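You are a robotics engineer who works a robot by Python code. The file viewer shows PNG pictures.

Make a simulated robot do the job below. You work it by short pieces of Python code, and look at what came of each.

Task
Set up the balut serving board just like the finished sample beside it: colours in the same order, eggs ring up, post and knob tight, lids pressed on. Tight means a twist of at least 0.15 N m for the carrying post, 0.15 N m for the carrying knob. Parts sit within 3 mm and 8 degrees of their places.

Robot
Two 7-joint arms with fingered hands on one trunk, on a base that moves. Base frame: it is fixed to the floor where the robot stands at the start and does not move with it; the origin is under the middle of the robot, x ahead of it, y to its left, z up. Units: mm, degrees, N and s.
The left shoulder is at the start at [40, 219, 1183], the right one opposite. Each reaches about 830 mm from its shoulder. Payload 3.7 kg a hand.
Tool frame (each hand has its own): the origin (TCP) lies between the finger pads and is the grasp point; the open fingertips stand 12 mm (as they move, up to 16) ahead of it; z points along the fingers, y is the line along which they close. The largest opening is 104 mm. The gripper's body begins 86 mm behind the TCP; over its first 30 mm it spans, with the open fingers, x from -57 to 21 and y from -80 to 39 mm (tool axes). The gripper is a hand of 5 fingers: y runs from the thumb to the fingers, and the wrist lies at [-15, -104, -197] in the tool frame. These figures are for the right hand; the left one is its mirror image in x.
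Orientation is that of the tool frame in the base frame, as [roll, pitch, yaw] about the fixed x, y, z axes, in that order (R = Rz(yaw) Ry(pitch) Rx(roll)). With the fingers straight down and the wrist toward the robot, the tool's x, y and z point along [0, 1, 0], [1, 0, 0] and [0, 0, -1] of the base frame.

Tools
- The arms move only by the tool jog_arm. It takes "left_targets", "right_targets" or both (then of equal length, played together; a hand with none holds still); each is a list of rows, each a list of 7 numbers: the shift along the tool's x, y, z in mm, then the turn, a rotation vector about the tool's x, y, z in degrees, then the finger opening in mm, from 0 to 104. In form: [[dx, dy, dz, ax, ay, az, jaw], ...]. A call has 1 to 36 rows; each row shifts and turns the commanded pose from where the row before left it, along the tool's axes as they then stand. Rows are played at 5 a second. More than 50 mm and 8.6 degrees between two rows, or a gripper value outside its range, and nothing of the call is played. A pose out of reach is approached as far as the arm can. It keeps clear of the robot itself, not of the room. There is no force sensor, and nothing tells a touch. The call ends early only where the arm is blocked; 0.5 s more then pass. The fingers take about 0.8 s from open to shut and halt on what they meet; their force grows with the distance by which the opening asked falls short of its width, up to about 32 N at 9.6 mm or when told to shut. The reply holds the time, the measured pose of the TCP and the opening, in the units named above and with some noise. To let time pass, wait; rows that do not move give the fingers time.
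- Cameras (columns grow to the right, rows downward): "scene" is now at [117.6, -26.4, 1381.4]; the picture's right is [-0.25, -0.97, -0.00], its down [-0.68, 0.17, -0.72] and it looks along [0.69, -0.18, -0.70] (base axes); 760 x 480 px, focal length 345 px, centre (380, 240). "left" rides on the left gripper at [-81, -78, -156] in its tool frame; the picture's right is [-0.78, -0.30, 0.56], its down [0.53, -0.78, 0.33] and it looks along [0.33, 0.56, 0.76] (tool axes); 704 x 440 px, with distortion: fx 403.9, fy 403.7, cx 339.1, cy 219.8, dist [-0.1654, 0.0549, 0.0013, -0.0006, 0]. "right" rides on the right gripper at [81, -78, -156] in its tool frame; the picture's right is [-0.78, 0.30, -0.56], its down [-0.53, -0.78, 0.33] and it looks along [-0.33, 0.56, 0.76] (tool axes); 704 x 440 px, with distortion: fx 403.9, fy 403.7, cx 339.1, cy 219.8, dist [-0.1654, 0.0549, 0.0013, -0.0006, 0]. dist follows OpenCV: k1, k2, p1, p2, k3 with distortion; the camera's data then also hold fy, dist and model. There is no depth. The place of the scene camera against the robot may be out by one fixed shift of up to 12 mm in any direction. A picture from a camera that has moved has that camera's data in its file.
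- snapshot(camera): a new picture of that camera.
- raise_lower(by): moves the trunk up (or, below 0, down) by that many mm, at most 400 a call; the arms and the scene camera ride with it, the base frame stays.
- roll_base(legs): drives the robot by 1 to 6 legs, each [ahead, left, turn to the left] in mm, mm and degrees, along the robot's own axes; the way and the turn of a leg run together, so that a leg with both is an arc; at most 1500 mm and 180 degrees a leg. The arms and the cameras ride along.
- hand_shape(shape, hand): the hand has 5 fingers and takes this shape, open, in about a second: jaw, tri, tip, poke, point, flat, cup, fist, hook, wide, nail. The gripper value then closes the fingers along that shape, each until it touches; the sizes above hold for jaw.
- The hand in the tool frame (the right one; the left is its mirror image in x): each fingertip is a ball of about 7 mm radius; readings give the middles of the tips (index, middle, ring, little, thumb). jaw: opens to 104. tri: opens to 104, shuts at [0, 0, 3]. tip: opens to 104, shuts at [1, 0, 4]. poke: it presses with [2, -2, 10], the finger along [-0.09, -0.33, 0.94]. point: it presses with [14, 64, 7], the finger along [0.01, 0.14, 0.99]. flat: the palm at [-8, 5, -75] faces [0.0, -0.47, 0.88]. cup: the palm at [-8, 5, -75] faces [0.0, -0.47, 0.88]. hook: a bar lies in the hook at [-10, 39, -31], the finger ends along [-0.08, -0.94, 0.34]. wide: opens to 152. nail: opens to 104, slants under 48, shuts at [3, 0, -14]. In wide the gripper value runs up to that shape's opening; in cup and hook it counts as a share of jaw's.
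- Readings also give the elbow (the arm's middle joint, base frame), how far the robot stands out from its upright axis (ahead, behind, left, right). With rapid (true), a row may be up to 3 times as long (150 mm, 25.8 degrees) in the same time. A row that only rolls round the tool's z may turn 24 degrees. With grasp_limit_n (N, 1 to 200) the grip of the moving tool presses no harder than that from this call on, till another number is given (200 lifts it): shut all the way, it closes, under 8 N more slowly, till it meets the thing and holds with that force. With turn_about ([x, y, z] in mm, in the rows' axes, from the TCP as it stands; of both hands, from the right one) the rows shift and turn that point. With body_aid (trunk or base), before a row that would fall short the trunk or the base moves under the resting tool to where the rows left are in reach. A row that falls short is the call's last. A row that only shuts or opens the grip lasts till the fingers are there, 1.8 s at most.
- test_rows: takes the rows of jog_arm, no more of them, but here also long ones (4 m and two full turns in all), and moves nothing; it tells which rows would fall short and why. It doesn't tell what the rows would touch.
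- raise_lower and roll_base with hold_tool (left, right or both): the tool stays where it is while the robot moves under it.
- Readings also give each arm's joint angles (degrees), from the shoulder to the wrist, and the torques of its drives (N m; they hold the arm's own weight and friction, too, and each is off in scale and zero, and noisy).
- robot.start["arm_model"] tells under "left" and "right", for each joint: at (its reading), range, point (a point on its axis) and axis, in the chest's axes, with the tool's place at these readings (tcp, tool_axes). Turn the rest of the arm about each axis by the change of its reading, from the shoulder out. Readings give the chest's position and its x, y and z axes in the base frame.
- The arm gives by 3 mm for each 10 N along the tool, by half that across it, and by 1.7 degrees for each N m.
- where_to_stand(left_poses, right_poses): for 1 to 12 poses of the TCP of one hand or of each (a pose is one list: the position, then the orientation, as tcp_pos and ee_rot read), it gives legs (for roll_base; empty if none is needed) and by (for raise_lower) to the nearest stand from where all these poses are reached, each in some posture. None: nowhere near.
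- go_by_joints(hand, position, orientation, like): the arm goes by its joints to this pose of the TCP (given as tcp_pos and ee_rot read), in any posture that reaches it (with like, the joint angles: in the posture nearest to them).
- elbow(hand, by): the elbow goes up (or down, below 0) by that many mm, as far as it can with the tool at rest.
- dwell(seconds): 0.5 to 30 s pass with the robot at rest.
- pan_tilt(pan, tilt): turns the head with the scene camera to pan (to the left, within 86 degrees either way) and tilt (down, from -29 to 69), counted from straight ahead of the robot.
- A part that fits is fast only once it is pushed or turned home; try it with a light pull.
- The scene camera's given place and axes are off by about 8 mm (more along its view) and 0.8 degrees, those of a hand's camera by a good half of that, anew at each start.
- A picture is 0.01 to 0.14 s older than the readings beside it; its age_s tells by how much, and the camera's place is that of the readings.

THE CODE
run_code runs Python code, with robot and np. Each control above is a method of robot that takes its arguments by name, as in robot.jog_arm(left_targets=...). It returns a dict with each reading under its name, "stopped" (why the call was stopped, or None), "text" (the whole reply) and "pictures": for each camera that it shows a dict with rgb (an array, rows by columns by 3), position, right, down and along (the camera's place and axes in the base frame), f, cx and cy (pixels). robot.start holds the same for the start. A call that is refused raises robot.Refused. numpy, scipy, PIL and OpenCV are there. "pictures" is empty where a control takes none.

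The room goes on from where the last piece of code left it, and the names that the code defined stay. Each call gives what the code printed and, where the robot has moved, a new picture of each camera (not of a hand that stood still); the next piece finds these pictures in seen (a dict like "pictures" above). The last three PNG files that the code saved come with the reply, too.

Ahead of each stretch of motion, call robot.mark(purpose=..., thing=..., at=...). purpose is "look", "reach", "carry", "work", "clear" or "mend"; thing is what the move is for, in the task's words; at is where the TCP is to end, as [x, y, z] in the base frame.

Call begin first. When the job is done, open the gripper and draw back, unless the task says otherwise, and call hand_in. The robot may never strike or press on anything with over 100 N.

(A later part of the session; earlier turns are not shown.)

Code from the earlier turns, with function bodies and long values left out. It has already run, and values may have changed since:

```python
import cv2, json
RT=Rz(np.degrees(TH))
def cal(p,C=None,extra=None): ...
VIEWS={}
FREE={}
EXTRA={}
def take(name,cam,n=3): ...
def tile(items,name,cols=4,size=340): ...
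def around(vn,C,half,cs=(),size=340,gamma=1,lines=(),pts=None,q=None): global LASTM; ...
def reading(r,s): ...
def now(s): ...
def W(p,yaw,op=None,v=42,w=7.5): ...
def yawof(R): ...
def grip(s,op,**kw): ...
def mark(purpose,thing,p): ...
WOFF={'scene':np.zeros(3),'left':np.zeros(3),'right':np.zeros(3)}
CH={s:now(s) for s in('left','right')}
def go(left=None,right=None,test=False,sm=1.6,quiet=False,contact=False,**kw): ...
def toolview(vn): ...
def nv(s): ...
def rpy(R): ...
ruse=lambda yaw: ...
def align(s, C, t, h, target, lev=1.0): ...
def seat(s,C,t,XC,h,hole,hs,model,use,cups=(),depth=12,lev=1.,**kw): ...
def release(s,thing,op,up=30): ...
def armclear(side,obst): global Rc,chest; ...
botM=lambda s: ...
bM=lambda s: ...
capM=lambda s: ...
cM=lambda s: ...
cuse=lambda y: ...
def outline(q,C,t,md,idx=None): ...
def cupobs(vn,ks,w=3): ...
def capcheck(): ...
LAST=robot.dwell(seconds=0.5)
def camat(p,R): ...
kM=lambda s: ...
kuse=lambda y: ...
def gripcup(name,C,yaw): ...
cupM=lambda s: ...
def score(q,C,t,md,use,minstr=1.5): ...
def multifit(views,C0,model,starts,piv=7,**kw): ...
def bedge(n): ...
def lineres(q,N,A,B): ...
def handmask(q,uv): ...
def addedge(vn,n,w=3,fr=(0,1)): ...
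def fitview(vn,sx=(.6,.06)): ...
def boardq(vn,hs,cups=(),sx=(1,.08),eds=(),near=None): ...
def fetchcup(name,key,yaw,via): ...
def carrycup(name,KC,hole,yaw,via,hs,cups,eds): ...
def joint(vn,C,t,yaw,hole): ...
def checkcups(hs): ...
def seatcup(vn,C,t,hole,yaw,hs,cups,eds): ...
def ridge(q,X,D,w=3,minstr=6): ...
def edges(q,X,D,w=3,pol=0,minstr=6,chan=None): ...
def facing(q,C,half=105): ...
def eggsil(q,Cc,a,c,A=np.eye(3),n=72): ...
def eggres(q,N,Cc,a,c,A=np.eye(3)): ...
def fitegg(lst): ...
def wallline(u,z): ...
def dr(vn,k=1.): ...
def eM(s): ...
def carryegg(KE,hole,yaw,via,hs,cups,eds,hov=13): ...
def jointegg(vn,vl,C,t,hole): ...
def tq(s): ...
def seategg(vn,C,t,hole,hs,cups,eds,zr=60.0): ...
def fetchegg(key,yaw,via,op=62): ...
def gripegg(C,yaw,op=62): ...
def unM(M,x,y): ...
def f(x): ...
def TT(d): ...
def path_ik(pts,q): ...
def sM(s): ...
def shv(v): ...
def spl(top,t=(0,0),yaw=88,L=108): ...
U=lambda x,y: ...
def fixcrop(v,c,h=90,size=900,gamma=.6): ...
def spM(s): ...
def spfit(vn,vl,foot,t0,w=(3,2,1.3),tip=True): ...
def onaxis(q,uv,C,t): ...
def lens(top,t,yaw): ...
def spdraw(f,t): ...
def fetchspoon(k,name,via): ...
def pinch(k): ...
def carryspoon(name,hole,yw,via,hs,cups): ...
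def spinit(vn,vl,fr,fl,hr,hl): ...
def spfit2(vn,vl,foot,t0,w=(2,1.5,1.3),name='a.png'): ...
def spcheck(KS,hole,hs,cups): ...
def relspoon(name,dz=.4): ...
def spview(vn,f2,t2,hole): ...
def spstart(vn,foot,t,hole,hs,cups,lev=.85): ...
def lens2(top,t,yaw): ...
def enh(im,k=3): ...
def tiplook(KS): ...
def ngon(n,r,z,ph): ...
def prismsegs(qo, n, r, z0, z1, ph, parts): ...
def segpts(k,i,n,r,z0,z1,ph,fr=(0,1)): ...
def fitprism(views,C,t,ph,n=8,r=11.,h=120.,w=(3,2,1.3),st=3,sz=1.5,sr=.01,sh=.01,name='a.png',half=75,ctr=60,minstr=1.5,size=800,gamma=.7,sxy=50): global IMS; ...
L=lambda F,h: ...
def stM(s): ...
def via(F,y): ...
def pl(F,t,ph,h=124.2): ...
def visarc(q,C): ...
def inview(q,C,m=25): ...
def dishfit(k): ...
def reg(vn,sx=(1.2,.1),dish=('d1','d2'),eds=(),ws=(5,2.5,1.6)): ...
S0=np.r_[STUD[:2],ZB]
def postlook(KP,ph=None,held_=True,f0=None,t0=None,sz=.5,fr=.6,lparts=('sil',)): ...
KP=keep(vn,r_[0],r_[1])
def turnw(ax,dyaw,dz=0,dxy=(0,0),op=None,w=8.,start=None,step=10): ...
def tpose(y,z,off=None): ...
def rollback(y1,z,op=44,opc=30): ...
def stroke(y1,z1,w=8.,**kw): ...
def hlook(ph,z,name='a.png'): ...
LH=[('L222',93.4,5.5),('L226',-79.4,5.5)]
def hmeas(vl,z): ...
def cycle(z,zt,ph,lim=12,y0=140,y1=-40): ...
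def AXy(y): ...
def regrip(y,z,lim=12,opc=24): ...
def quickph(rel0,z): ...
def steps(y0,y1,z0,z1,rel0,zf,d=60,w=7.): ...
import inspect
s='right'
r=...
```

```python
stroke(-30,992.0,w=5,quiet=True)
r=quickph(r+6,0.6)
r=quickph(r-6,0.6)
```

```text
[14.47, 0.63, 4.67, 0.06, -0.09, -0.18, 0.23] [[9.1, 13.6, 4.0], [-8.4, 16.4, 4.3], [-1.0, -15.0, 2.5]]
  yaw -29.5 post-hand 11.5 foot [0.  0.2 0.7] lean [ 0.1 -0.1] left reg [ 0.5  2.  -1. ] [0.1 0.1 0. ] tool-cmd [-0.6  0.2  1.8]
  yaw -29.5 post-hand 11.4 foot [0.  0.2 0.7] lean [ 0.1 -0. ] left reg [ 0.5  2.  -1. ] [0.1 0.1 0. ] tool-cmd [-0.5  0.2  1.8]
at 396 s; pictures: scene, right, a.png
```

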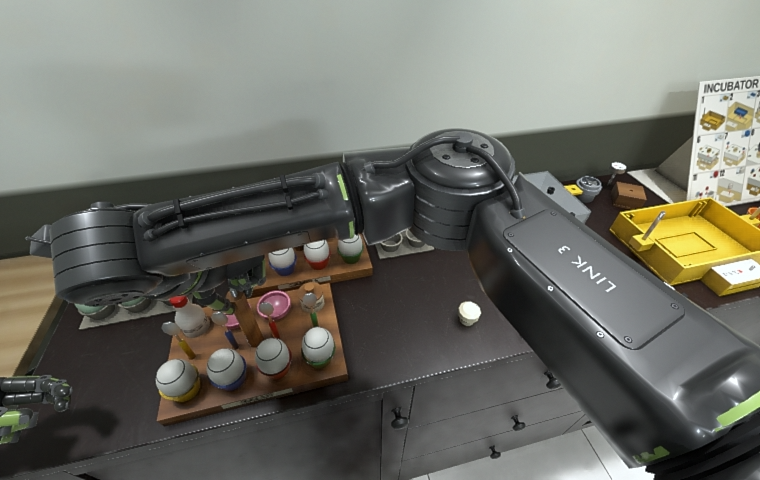

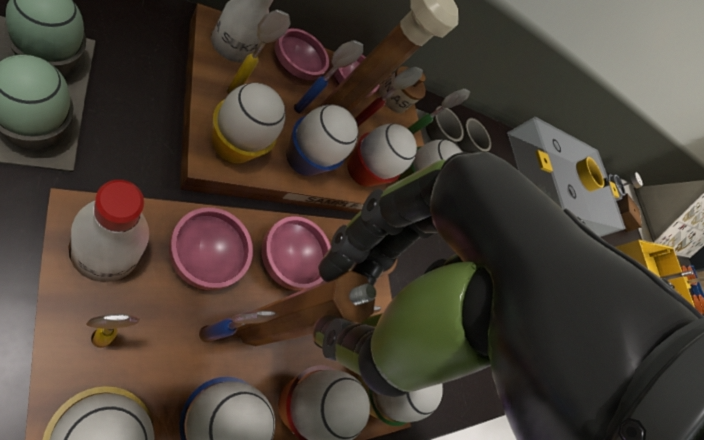

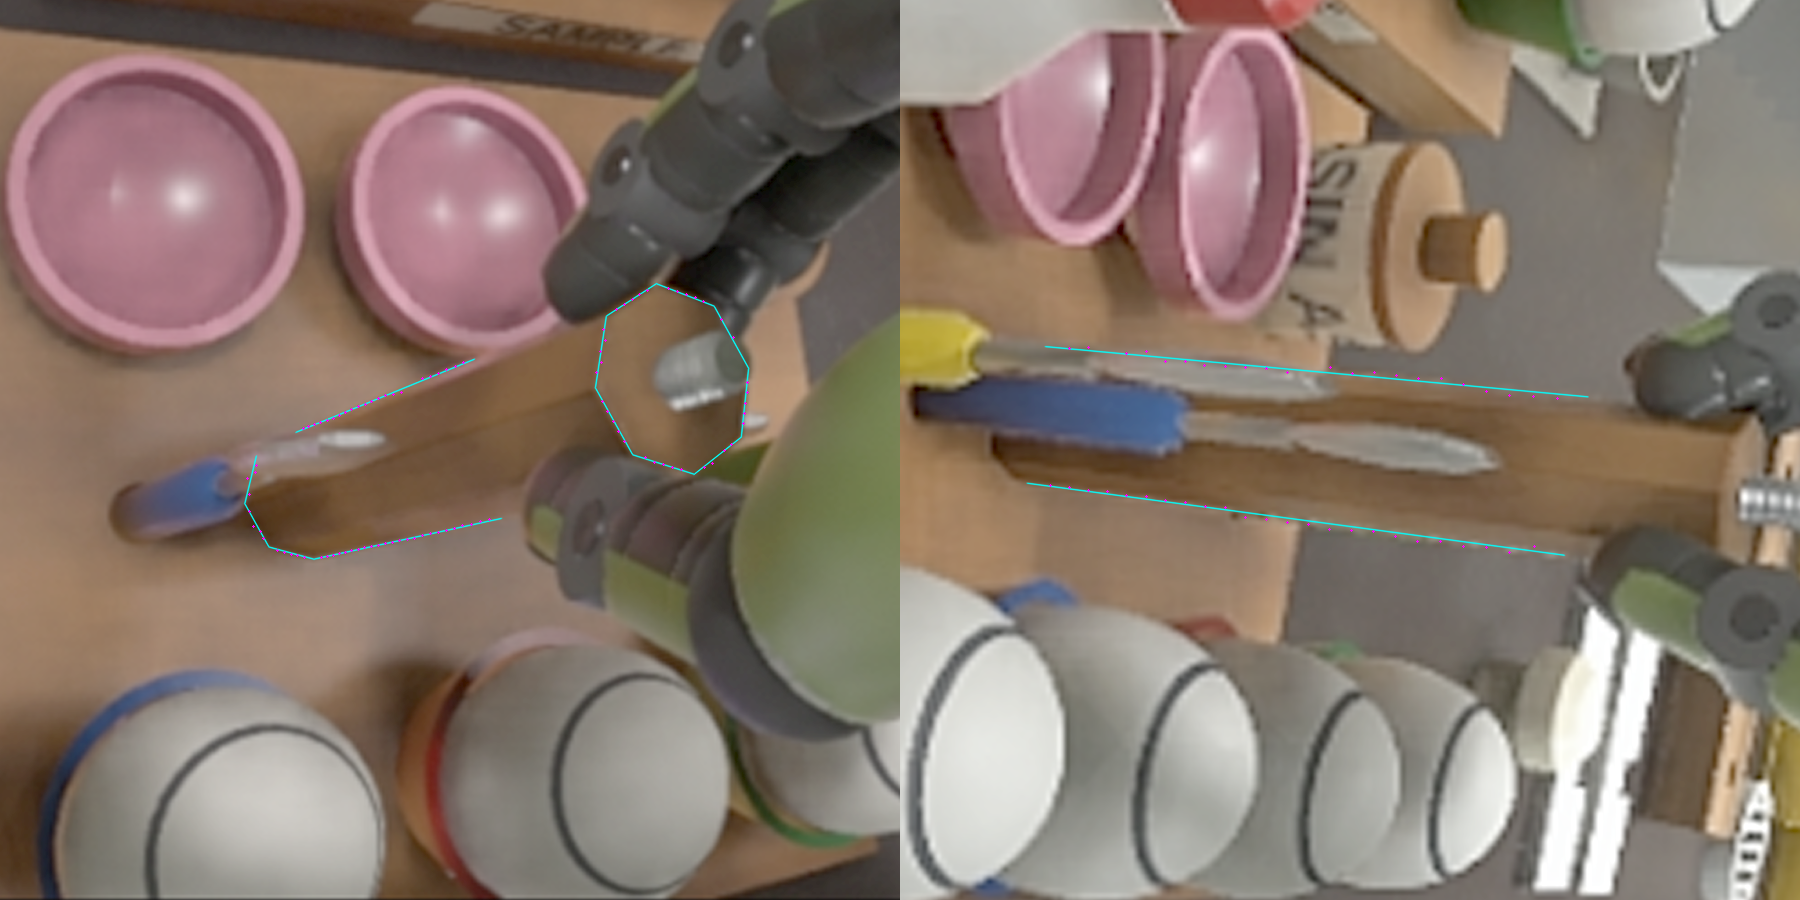

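```python
stroke(-42,991.9,w=6,quiet=True)
r=quickph(r,0.6)
hlook(-42+r,0.7,name='b.png'); print([round(hmeas(v,z),2) for v,p,z in LH[-4:]])
```

```text
[13.82, 1.47, 4.37, 0.15, 0.04, -0.39, 0.24] [[9.1, 13.6, 4.0], [-8.4, 16.4, 4.3], [-2.0, -15.0, 2.6]]
  yaw -41.6 post-hand 15.9 foot [0.2 0.  0.8] lean [ 0.  -0.2] left reg [ 0.4  1.9 -1.3] [ 0.1  0.1 -0. ] tool-cmd [-0.3  0.1  1.7]
 view L269 [ 0.44  1.89 -1.34] [ 0.11  0.08 -0.01] n 234 med 0.11
[np.float64(1.9), np.float64(0.9), np.float64(-0.9), np.float64(0.6)]
at 397 s; pictures: scene, right, a.png, b.png
```

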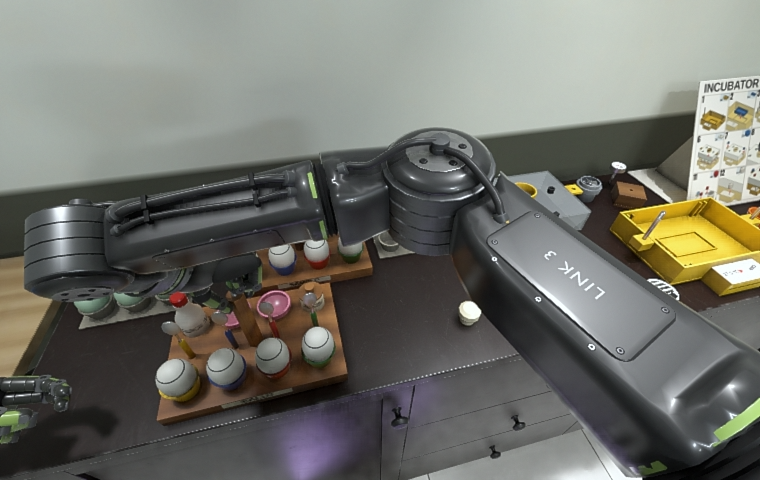

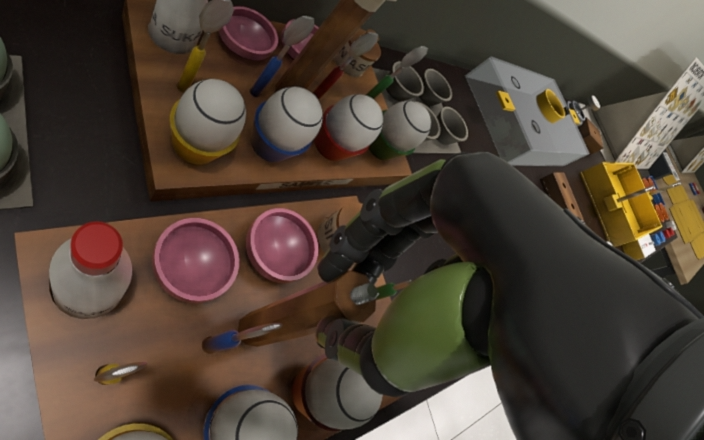

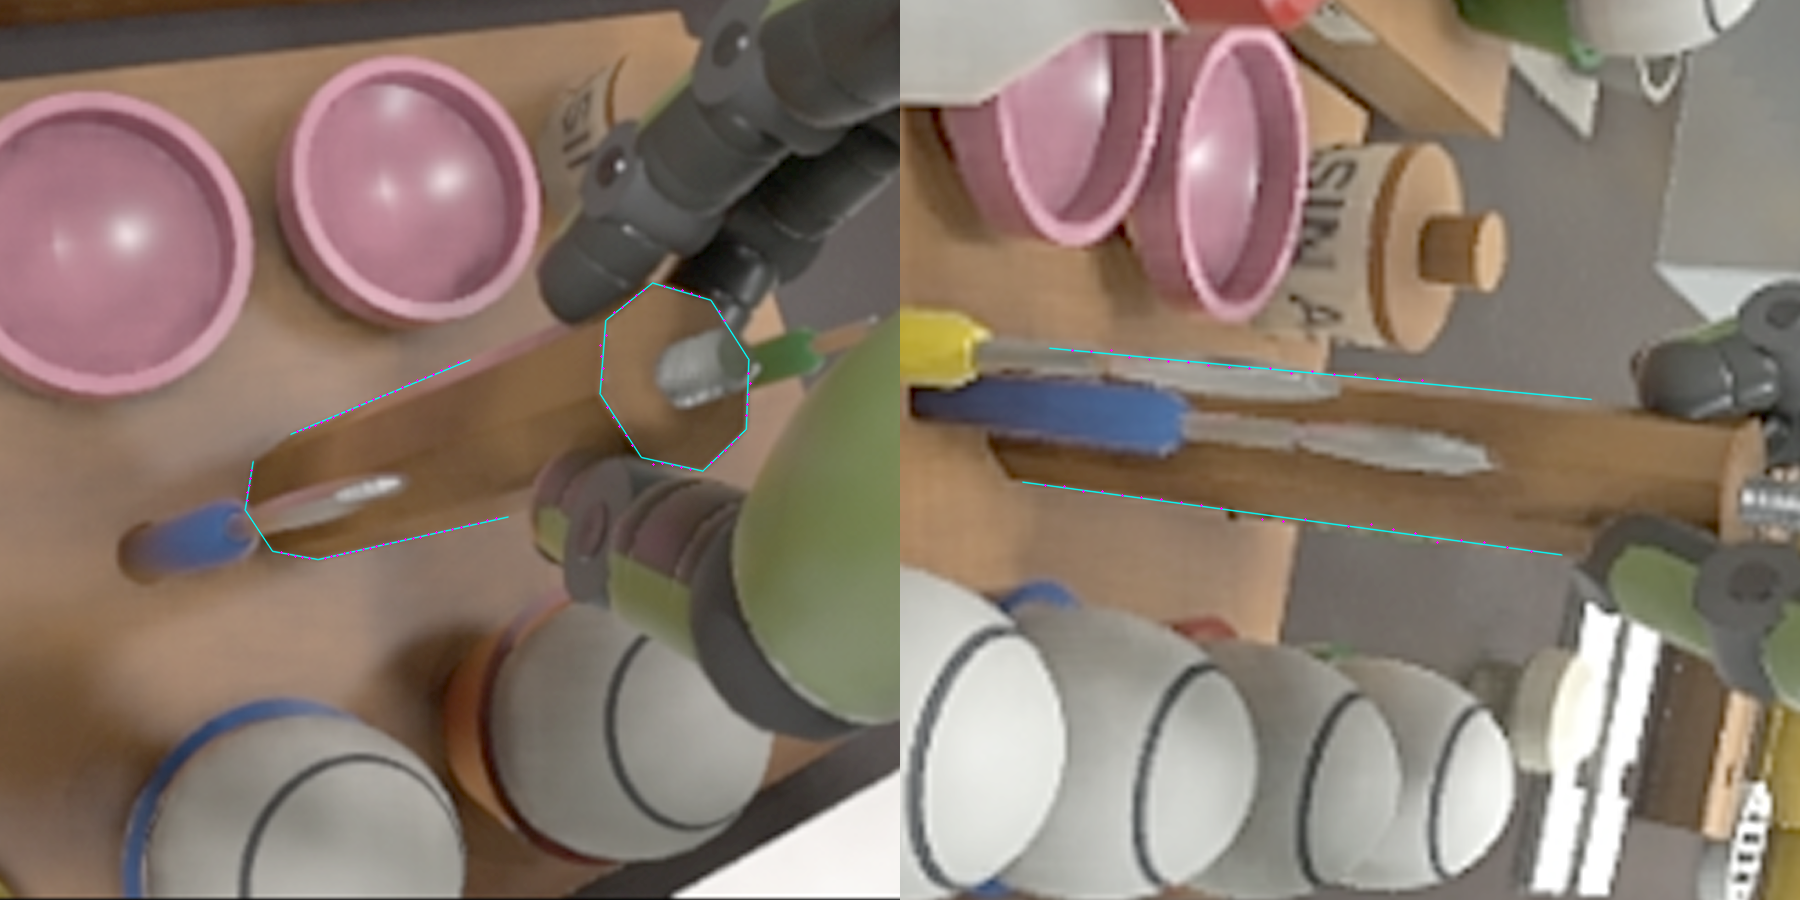

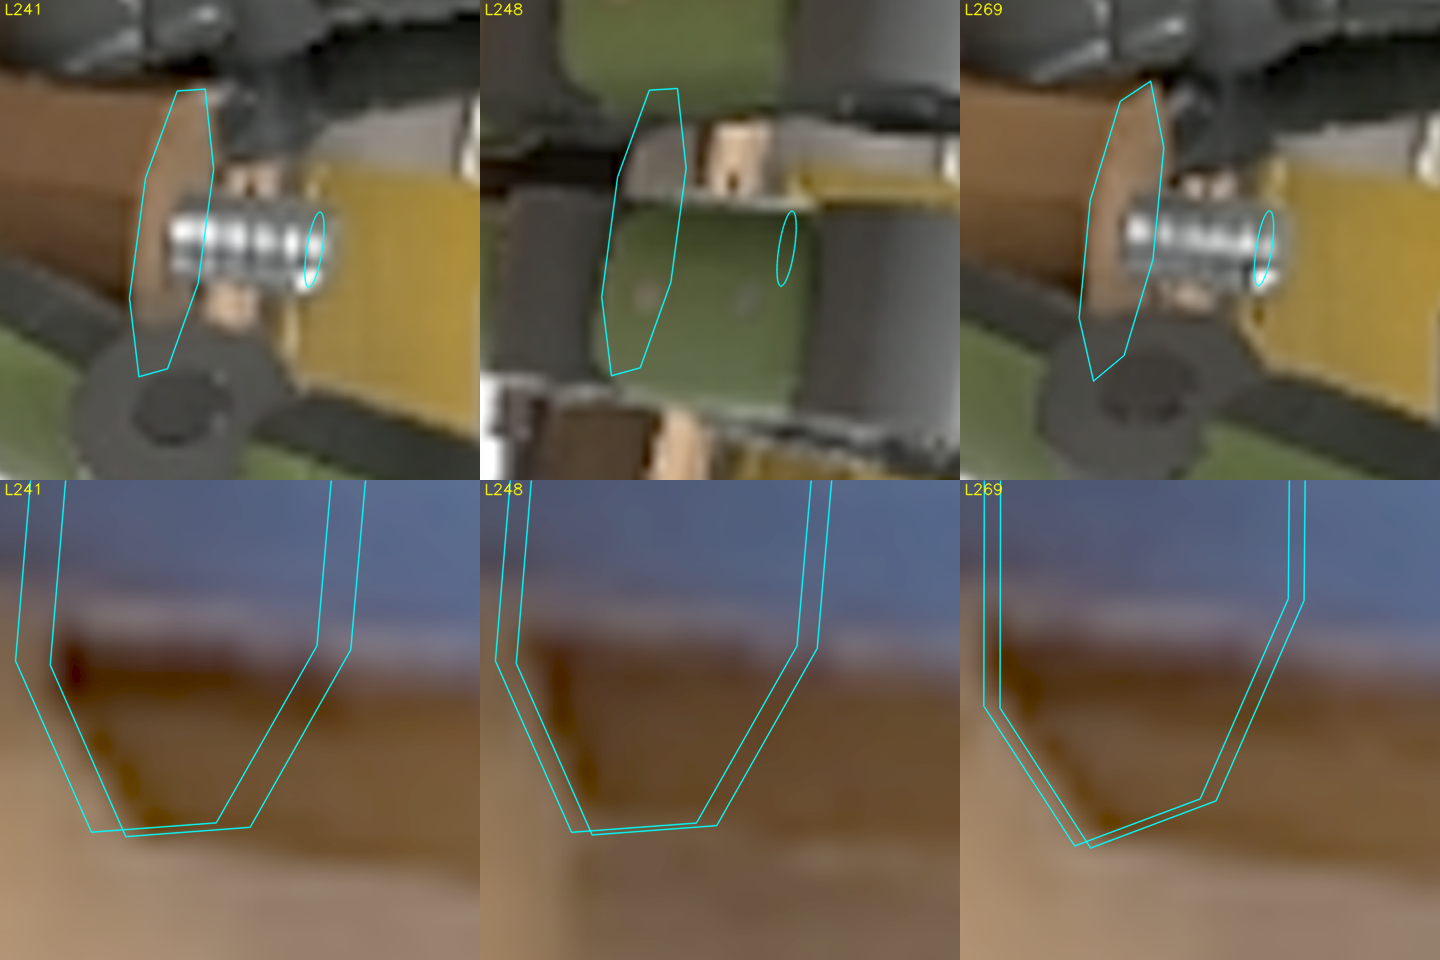

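```python
mark('work','carrying post',np.r_[AXy(108),992.0])
rollback(108,992.0)
vn,vl,r_=postlook(KP,ph=109.3,held_=False,f0=S0+[0,0,.6],t0=[0,0],sz=.3)
print(toolview(vn)[0],CH[s][0],tpose(108,992.0)[0])
```

```text
right cmd [642.7 127.6 992. ] yaw 108.0 | cam-cmd [-0.8 -0.8  1.2] read-cmd [-1.3 -1.1  1.3] rot [0.35, -0.06, 0.07] | open 33.6 q [84, 9, -80, 75, 108, -70, -46] elb [543.0, -226.0, 1160.0]
 view R270 [ 0.32 -0.42  1.04] [ 0.05 -0.04  0.11] n 160 med 0.08
 view L271 [ 0.45  1.74 -0.84] [ 0.1   0.05 -0.01] n 240 med 0.10
 foot [642.77 129.41 875.57] lean [0.11 0.15] ph 106.0 r 11.51 h 124.2 sd [0.15 0.2  0.26 0.09 0.11 1.31 0.02 0.02] n 126 med 0.16
foot-stud [ 0.08 -0.22  0.69] top in tool [-1.08  2.5  -5.27] tool-cmd [ 0.03 -0.5   2.48] ph-yaw -2.2
[642.8 127.1 994.5] [642.7 127.6 992. ] [642.7 127.6 992. ]
at 401 s; pictures: scene, right, a.png
```

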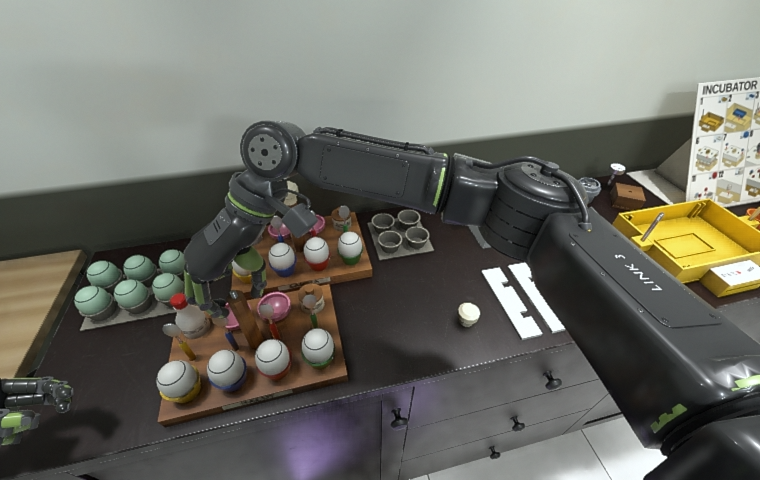

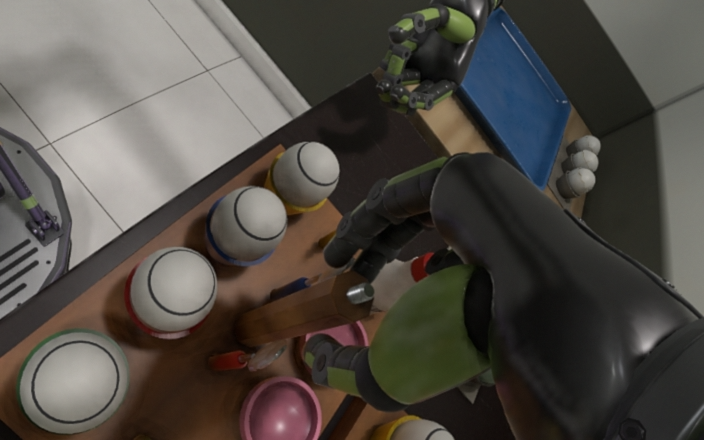

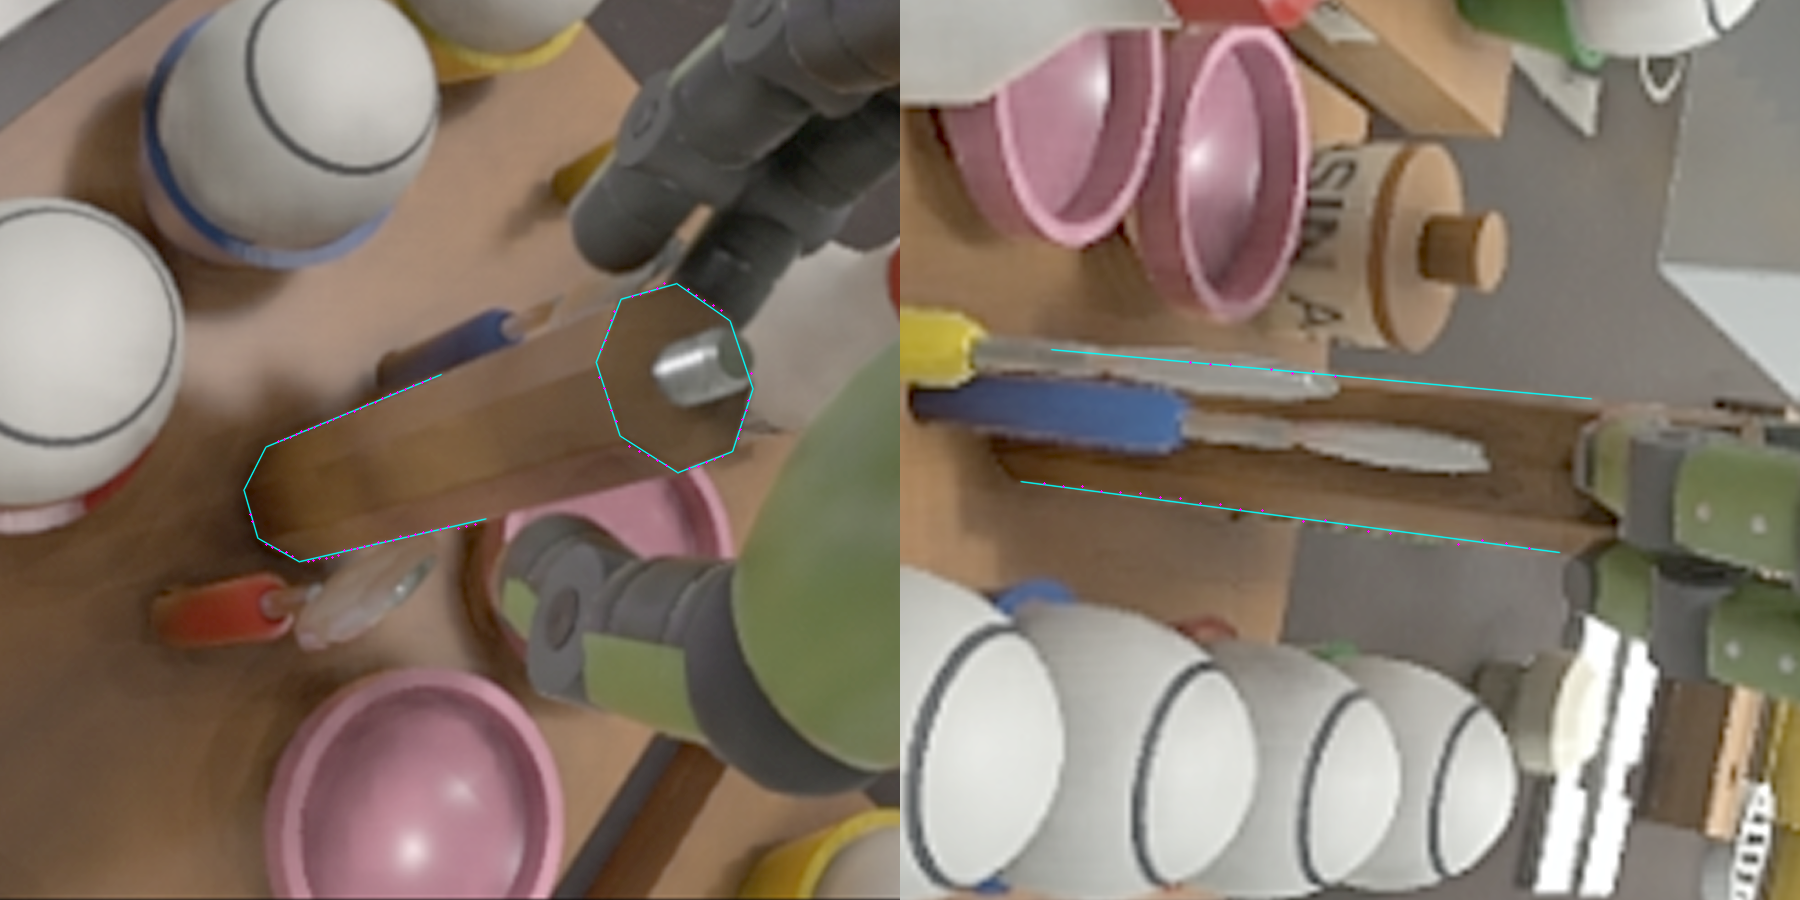

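```python
p1,R1=tpose(108,990.8); go(right=[W(p1,R1,26,v=3)],sm=1,quiet=True); grip(s,4,grasp_limit_n=26); print(tq(s))
r0=r=quickph(-2,0.6)
for y in (88,68,48,28,8):
    stroke(y,990.8-(108-y)*1.25/360,w=5,quiet=True)
    r=quickph(r+2,0.5)
    if abs(r-r0)>8: break
```

```text
right opening 17.4 tips [[8.8, 15.4, 3.8], [-9.1, 16.8, 3.5], [1.2, -14.6, 3.0]]
[17.47, 0.97, 6.01, 0.85, 0.52, 0.58, 0.25]
  yaw 108.1 post-hand -0.7 foot [0.2 0.3 0.7] lean [0. 0.] left reg [ 0.4  1.9 -0.8] [0.1 0.1 0. ] tool-cmd [-0.2 -0.3  1.8]
[17.89, 1.68, 6.21, -0.16, -0.35, 1.11, 0.33] [[8.8, 13.4, 2.9], [-8.2, 17.6, 3.9], [-3.9, -15.0, 1.7]]
  yaw 89.0 post-hand 0.7 foot [-0.2 -0.8  0.4] lean [0.2 0.5] left reg [ 0.5  1.9 -0.8] [ 0.1  0.1 -0. ] tool-cmd [-1.9 -0.3  1.5]
[16.26, 5.72, 4.69, -0.96, -0.36, -1.02, 0.02] [[8.1, 9.8, 3.1], [-7.5, 12.1, 2.7], [13.6, 3.6, -3.6]]
  yaw 68.4 post-hand 24.5 foot [ 0.2 -0.2  0.3] lean [-0.1 -0.1] left reg [-1.8  3.5 -0.2] [0.1 0.1 0.2] tool-cmd [-1.8  7.2  3.8]
at 407 s; pictures: scene, right, a.png
```

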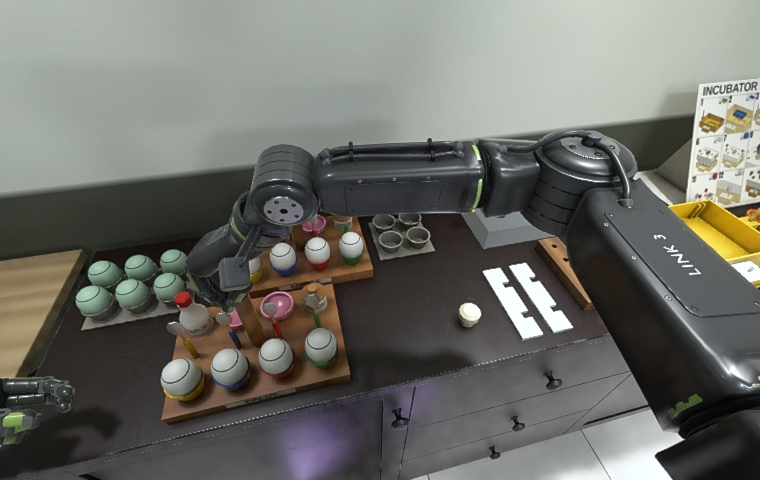

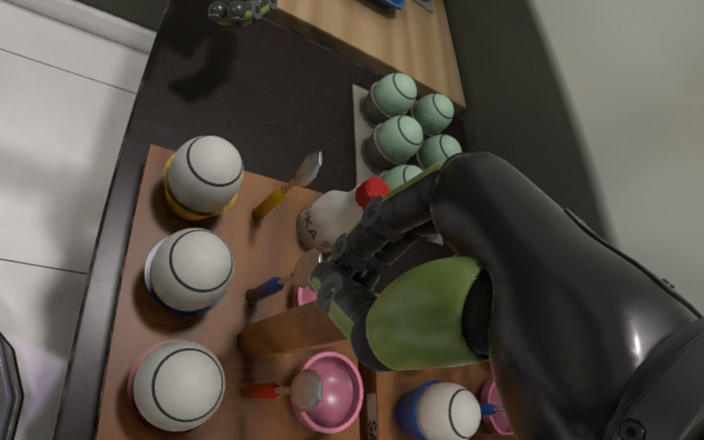

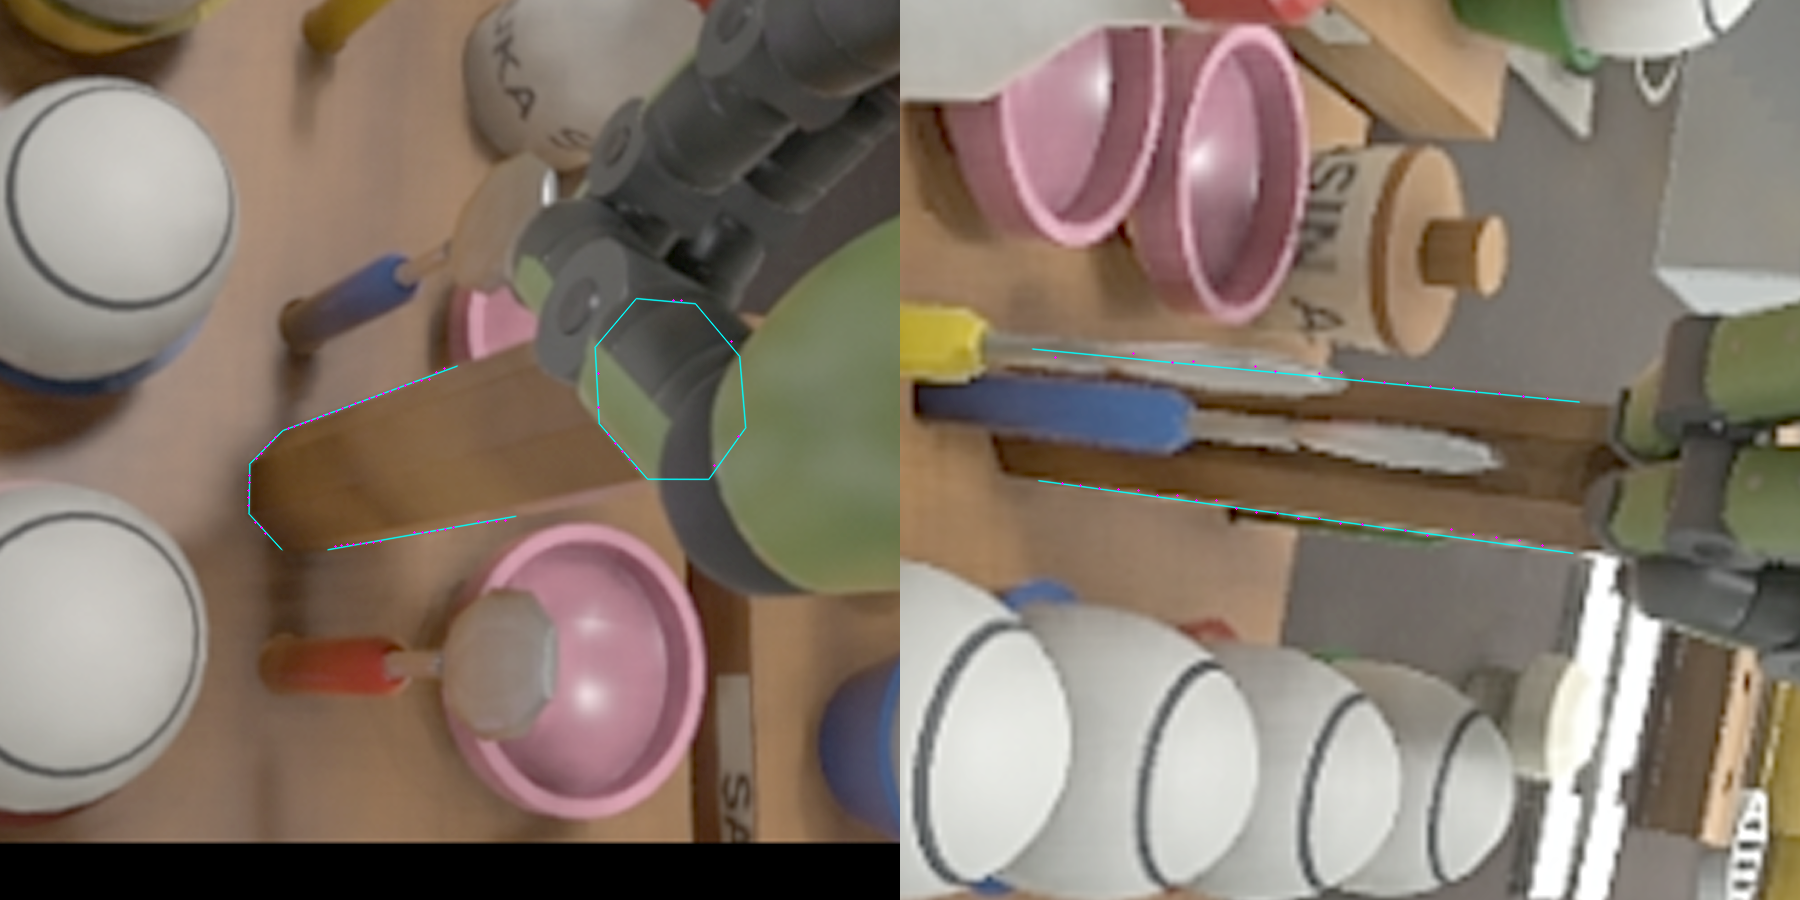

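```python
print(LAST['right_opening'],LAST['right_fingertips'],tq(s))
vn=nv(s); take(vn,s,4); vl=nv('left'); take(vl,'left',4); take('Sx1','scene',4)
from PIL import Image
def up(im,f): return cv2.resize(np.asarray(im).astype(np.uint8),None,fx=f,fy=f,interpolation=cv2.INTER_CUBIC)
Image.fromarray(up(VIEWS[vn]['rgb'],2.4)).save('a.png'); Image.fromarray(up(VIEWS[vl]['rgb'],2.4)).save('b.png')
Image.fromarray(up(VIEWS['Sx1']['rgb'][230:440,130:400],6)).save('c.png')
```

```text
10.0 [[8.1, 9.8, 3.1], [-7.5, 12.1, 2.7], [-26.0, -4.9, -64.7], [-37.4, -6.6, -70.3], [13.6, 3.6, -3.6]] [16.26, 5.72, 4.69, -0.96, -0.36, -1.02, 0.02]
at 407 s; pictures: a.png, b.png, c.png
```

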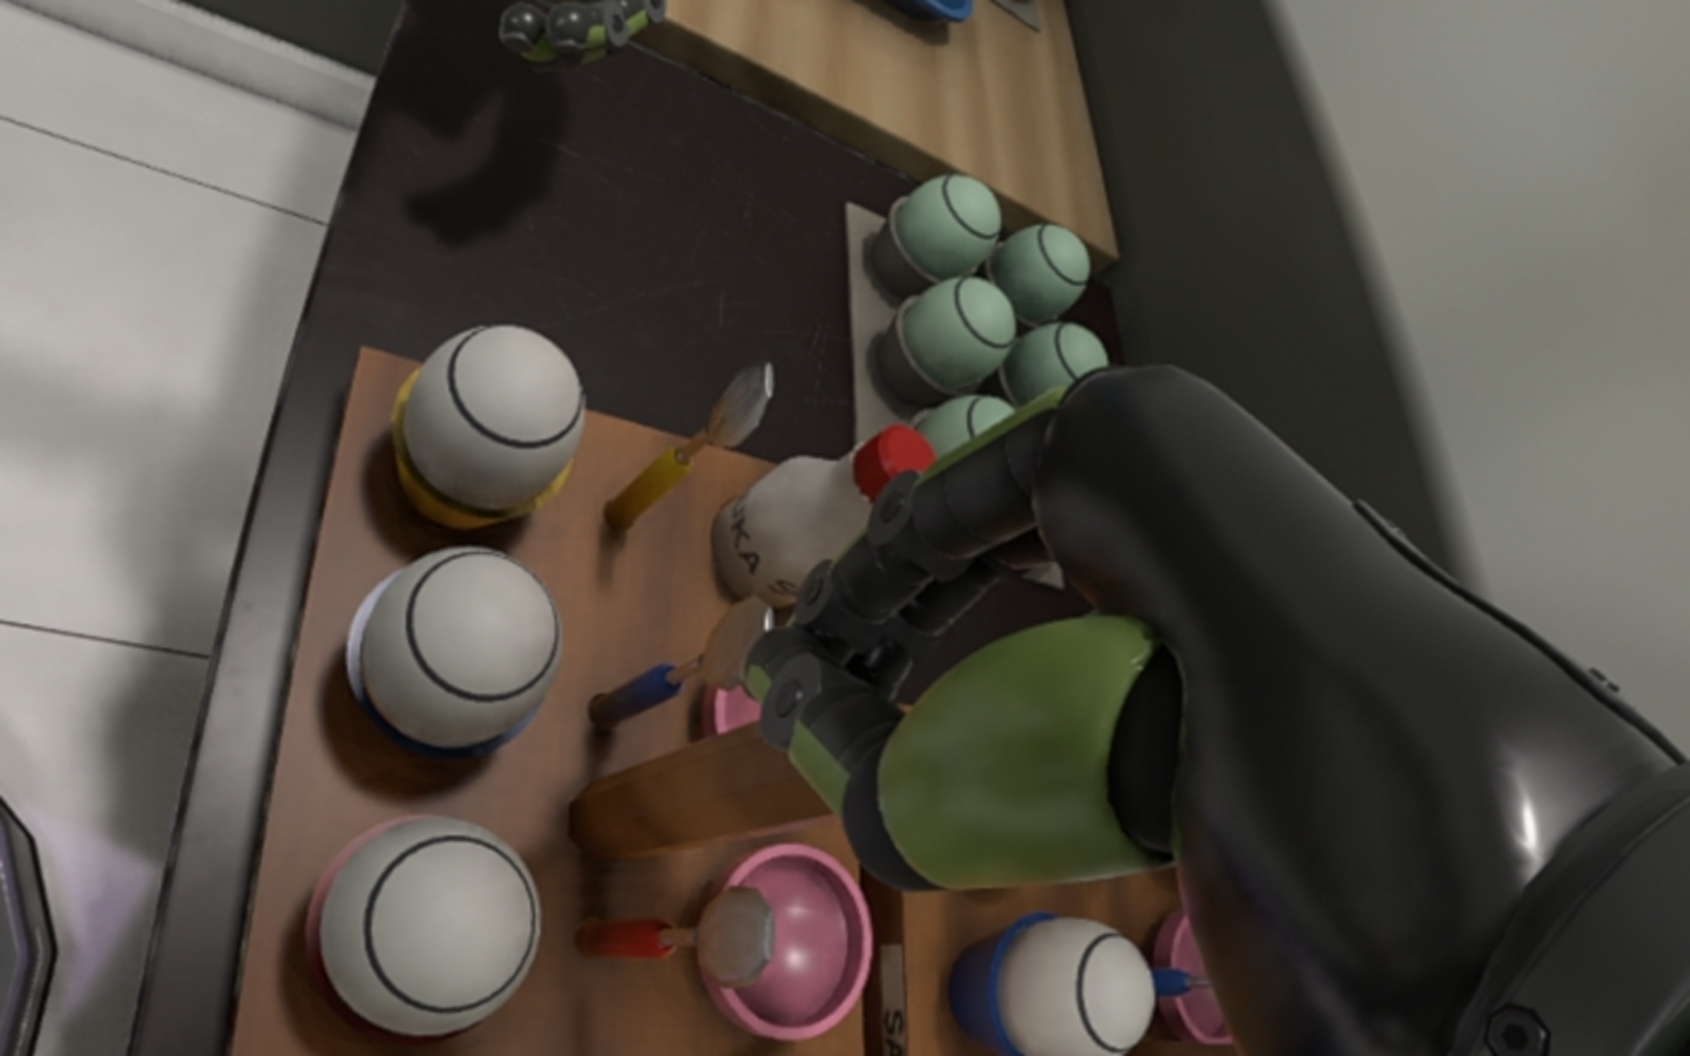

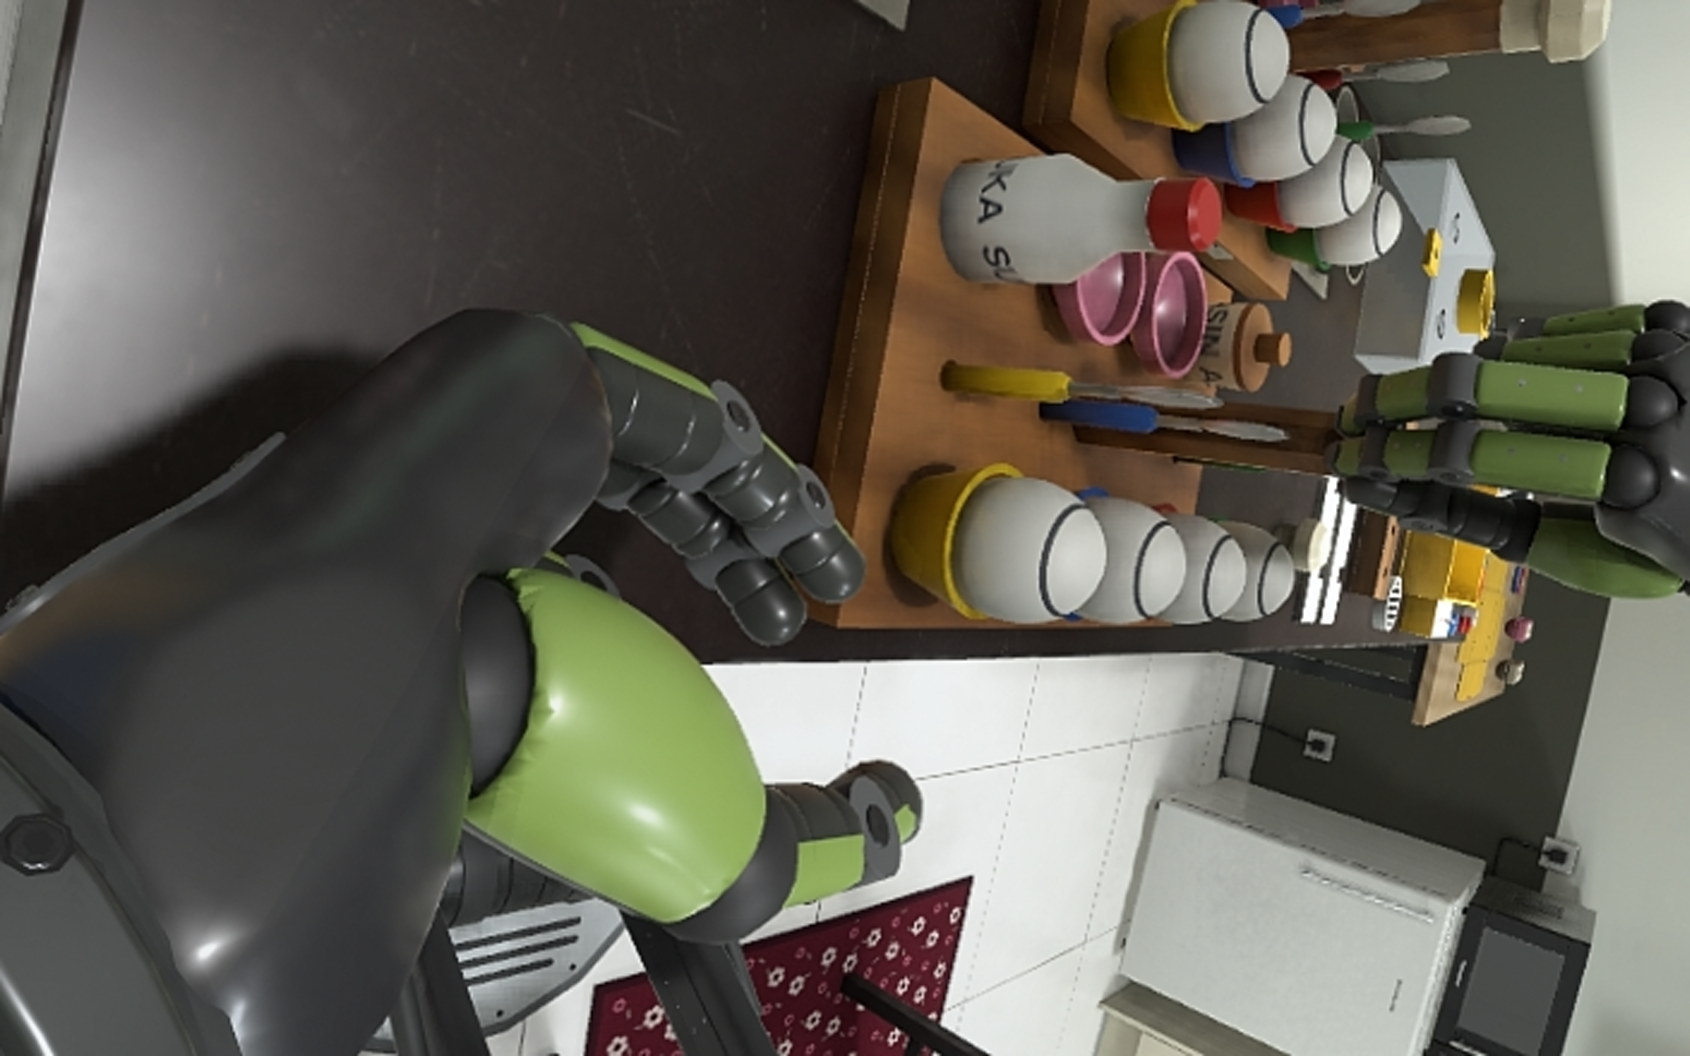

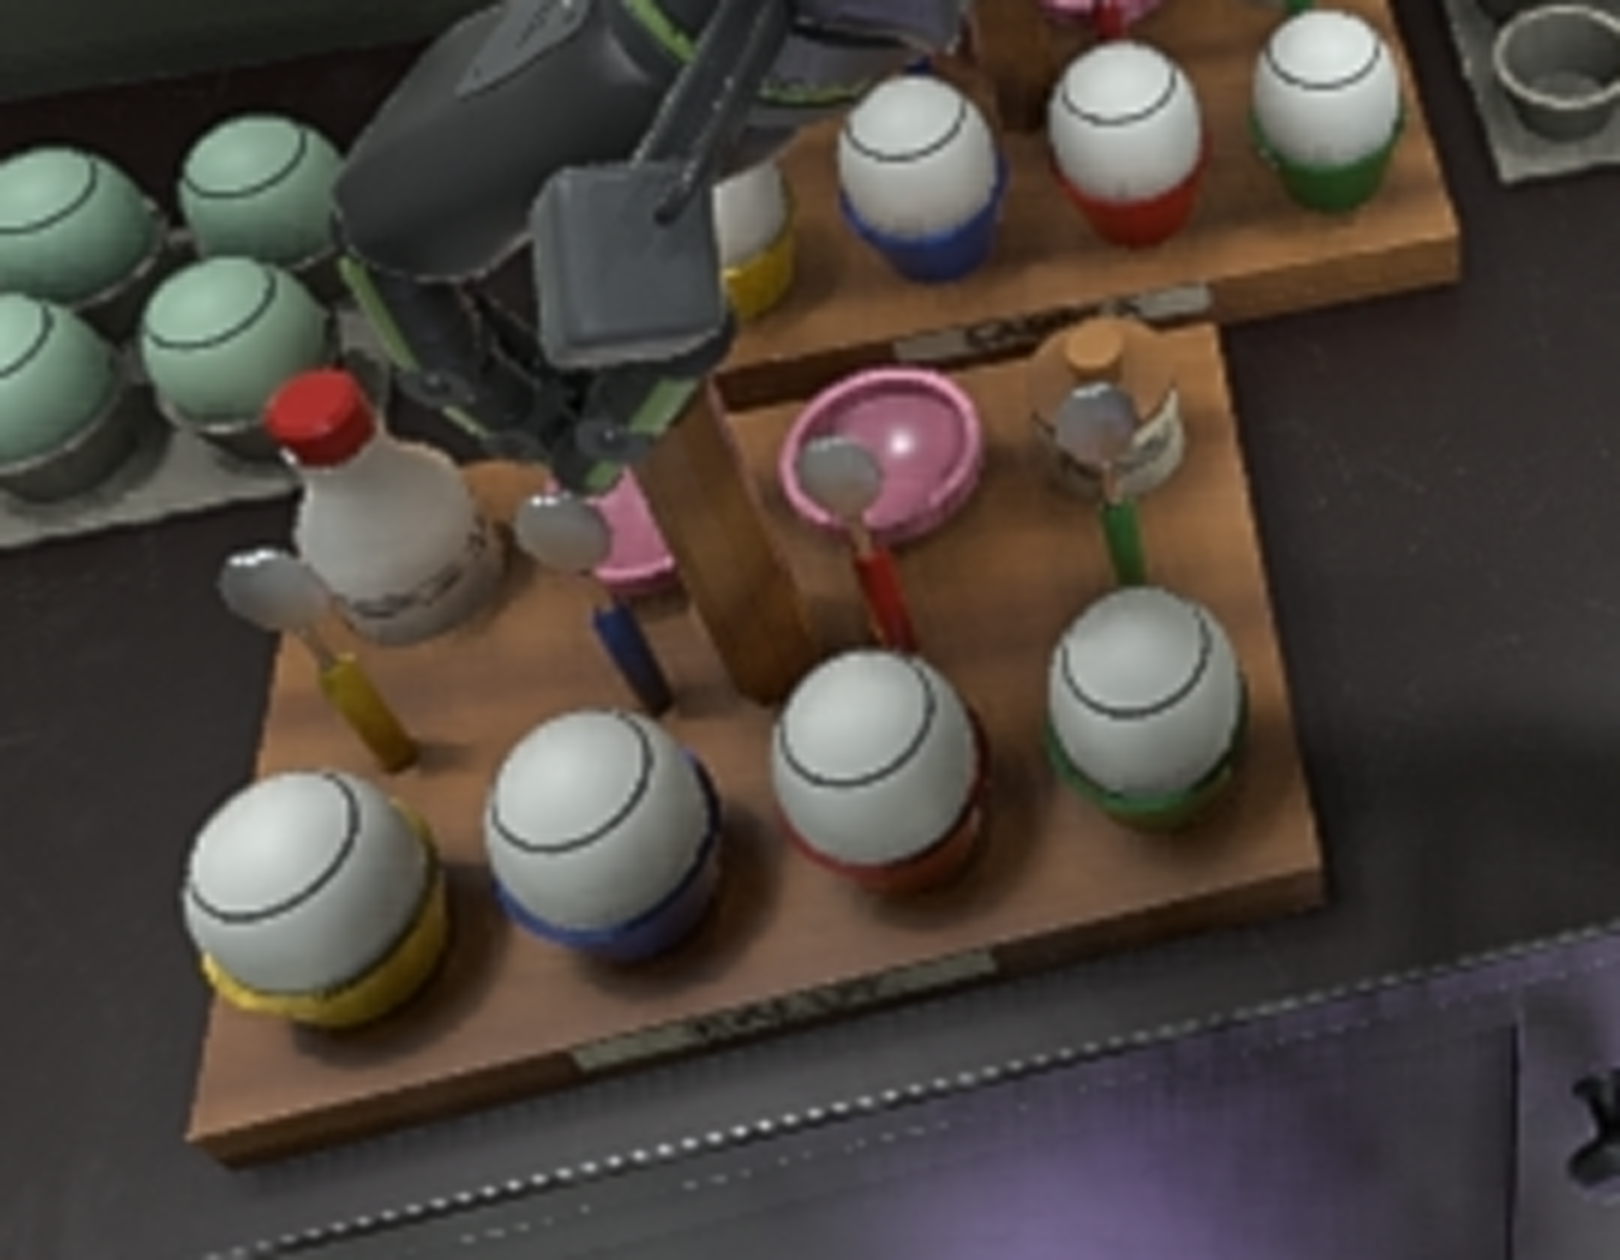

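```python
EXTRA[vl]=np.r_[RT@np.array([-1.,8,-.8]),.1,.1,0]; reg(vl,sx=(10,2),eds=['left'],ws=(8,5,2.5,1.6))
EXTRA[vn]=np.r_[RT@np.array([-1.,7,1]),0,0,0]; reg(vn,sx=(10,2),eds=['left'],ws=(8,5,2.5,1.6))
print(WOFF)
tp,tR=toolview(vn); print('tool',tp,yawof(tR),'cmd',CH[s][0],yawof(CH[s][1]), 'tilt',np.degrees(tR[:2,2]))
print('post top in tool',tR.T@(S0+[0,0,124.5]-tp))
for i in (0,1,4): print(tp+tR@np.array(LAST['right_fingertips'][i])-S0)
rings=[(FREE[k][:3],17.4) for k in('eY','eB','eR','eG')]
tile([around(vl,S0+[0,0,60],130,rings,lines=pl(S0,(0,0),10),size=950),around(vn,S0+[0,0,60],130,rings,lines=pl(S0,(0,0),10),size=950)],'a.png',2,950)
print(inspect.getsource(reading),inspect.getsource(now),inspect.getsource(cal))
```

```text
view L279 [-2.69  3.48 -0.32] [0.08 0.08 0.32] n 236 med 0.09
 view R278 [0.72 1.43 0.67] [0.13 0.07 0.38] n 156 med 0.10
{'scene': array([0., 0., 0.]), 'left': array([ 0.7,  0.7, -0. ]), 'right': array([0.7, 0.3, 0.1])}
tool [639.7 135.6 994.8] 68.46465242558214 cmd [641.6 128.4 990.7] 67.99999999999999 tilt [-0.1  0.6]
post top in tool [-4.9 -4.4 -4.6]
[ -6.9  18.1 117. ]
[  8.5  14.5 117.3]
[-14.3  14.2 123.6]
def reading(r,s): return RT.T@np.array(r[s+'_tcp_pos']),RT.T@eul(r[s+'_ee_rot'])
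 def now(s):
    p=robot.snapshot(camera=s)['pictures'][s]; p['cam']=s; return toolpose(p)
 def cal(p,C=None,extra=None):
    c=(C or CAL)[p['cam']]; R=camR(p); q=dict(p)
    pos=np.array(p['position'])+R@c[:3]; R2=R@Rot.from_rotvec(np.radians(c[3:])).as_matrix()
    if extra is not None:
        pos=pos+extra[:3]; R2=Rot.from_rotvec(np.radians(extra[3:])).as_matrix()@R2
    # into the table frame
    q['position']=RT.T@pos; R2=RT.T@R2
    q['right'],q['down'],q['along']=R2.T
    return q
at 407 s; pictures: a.png
```

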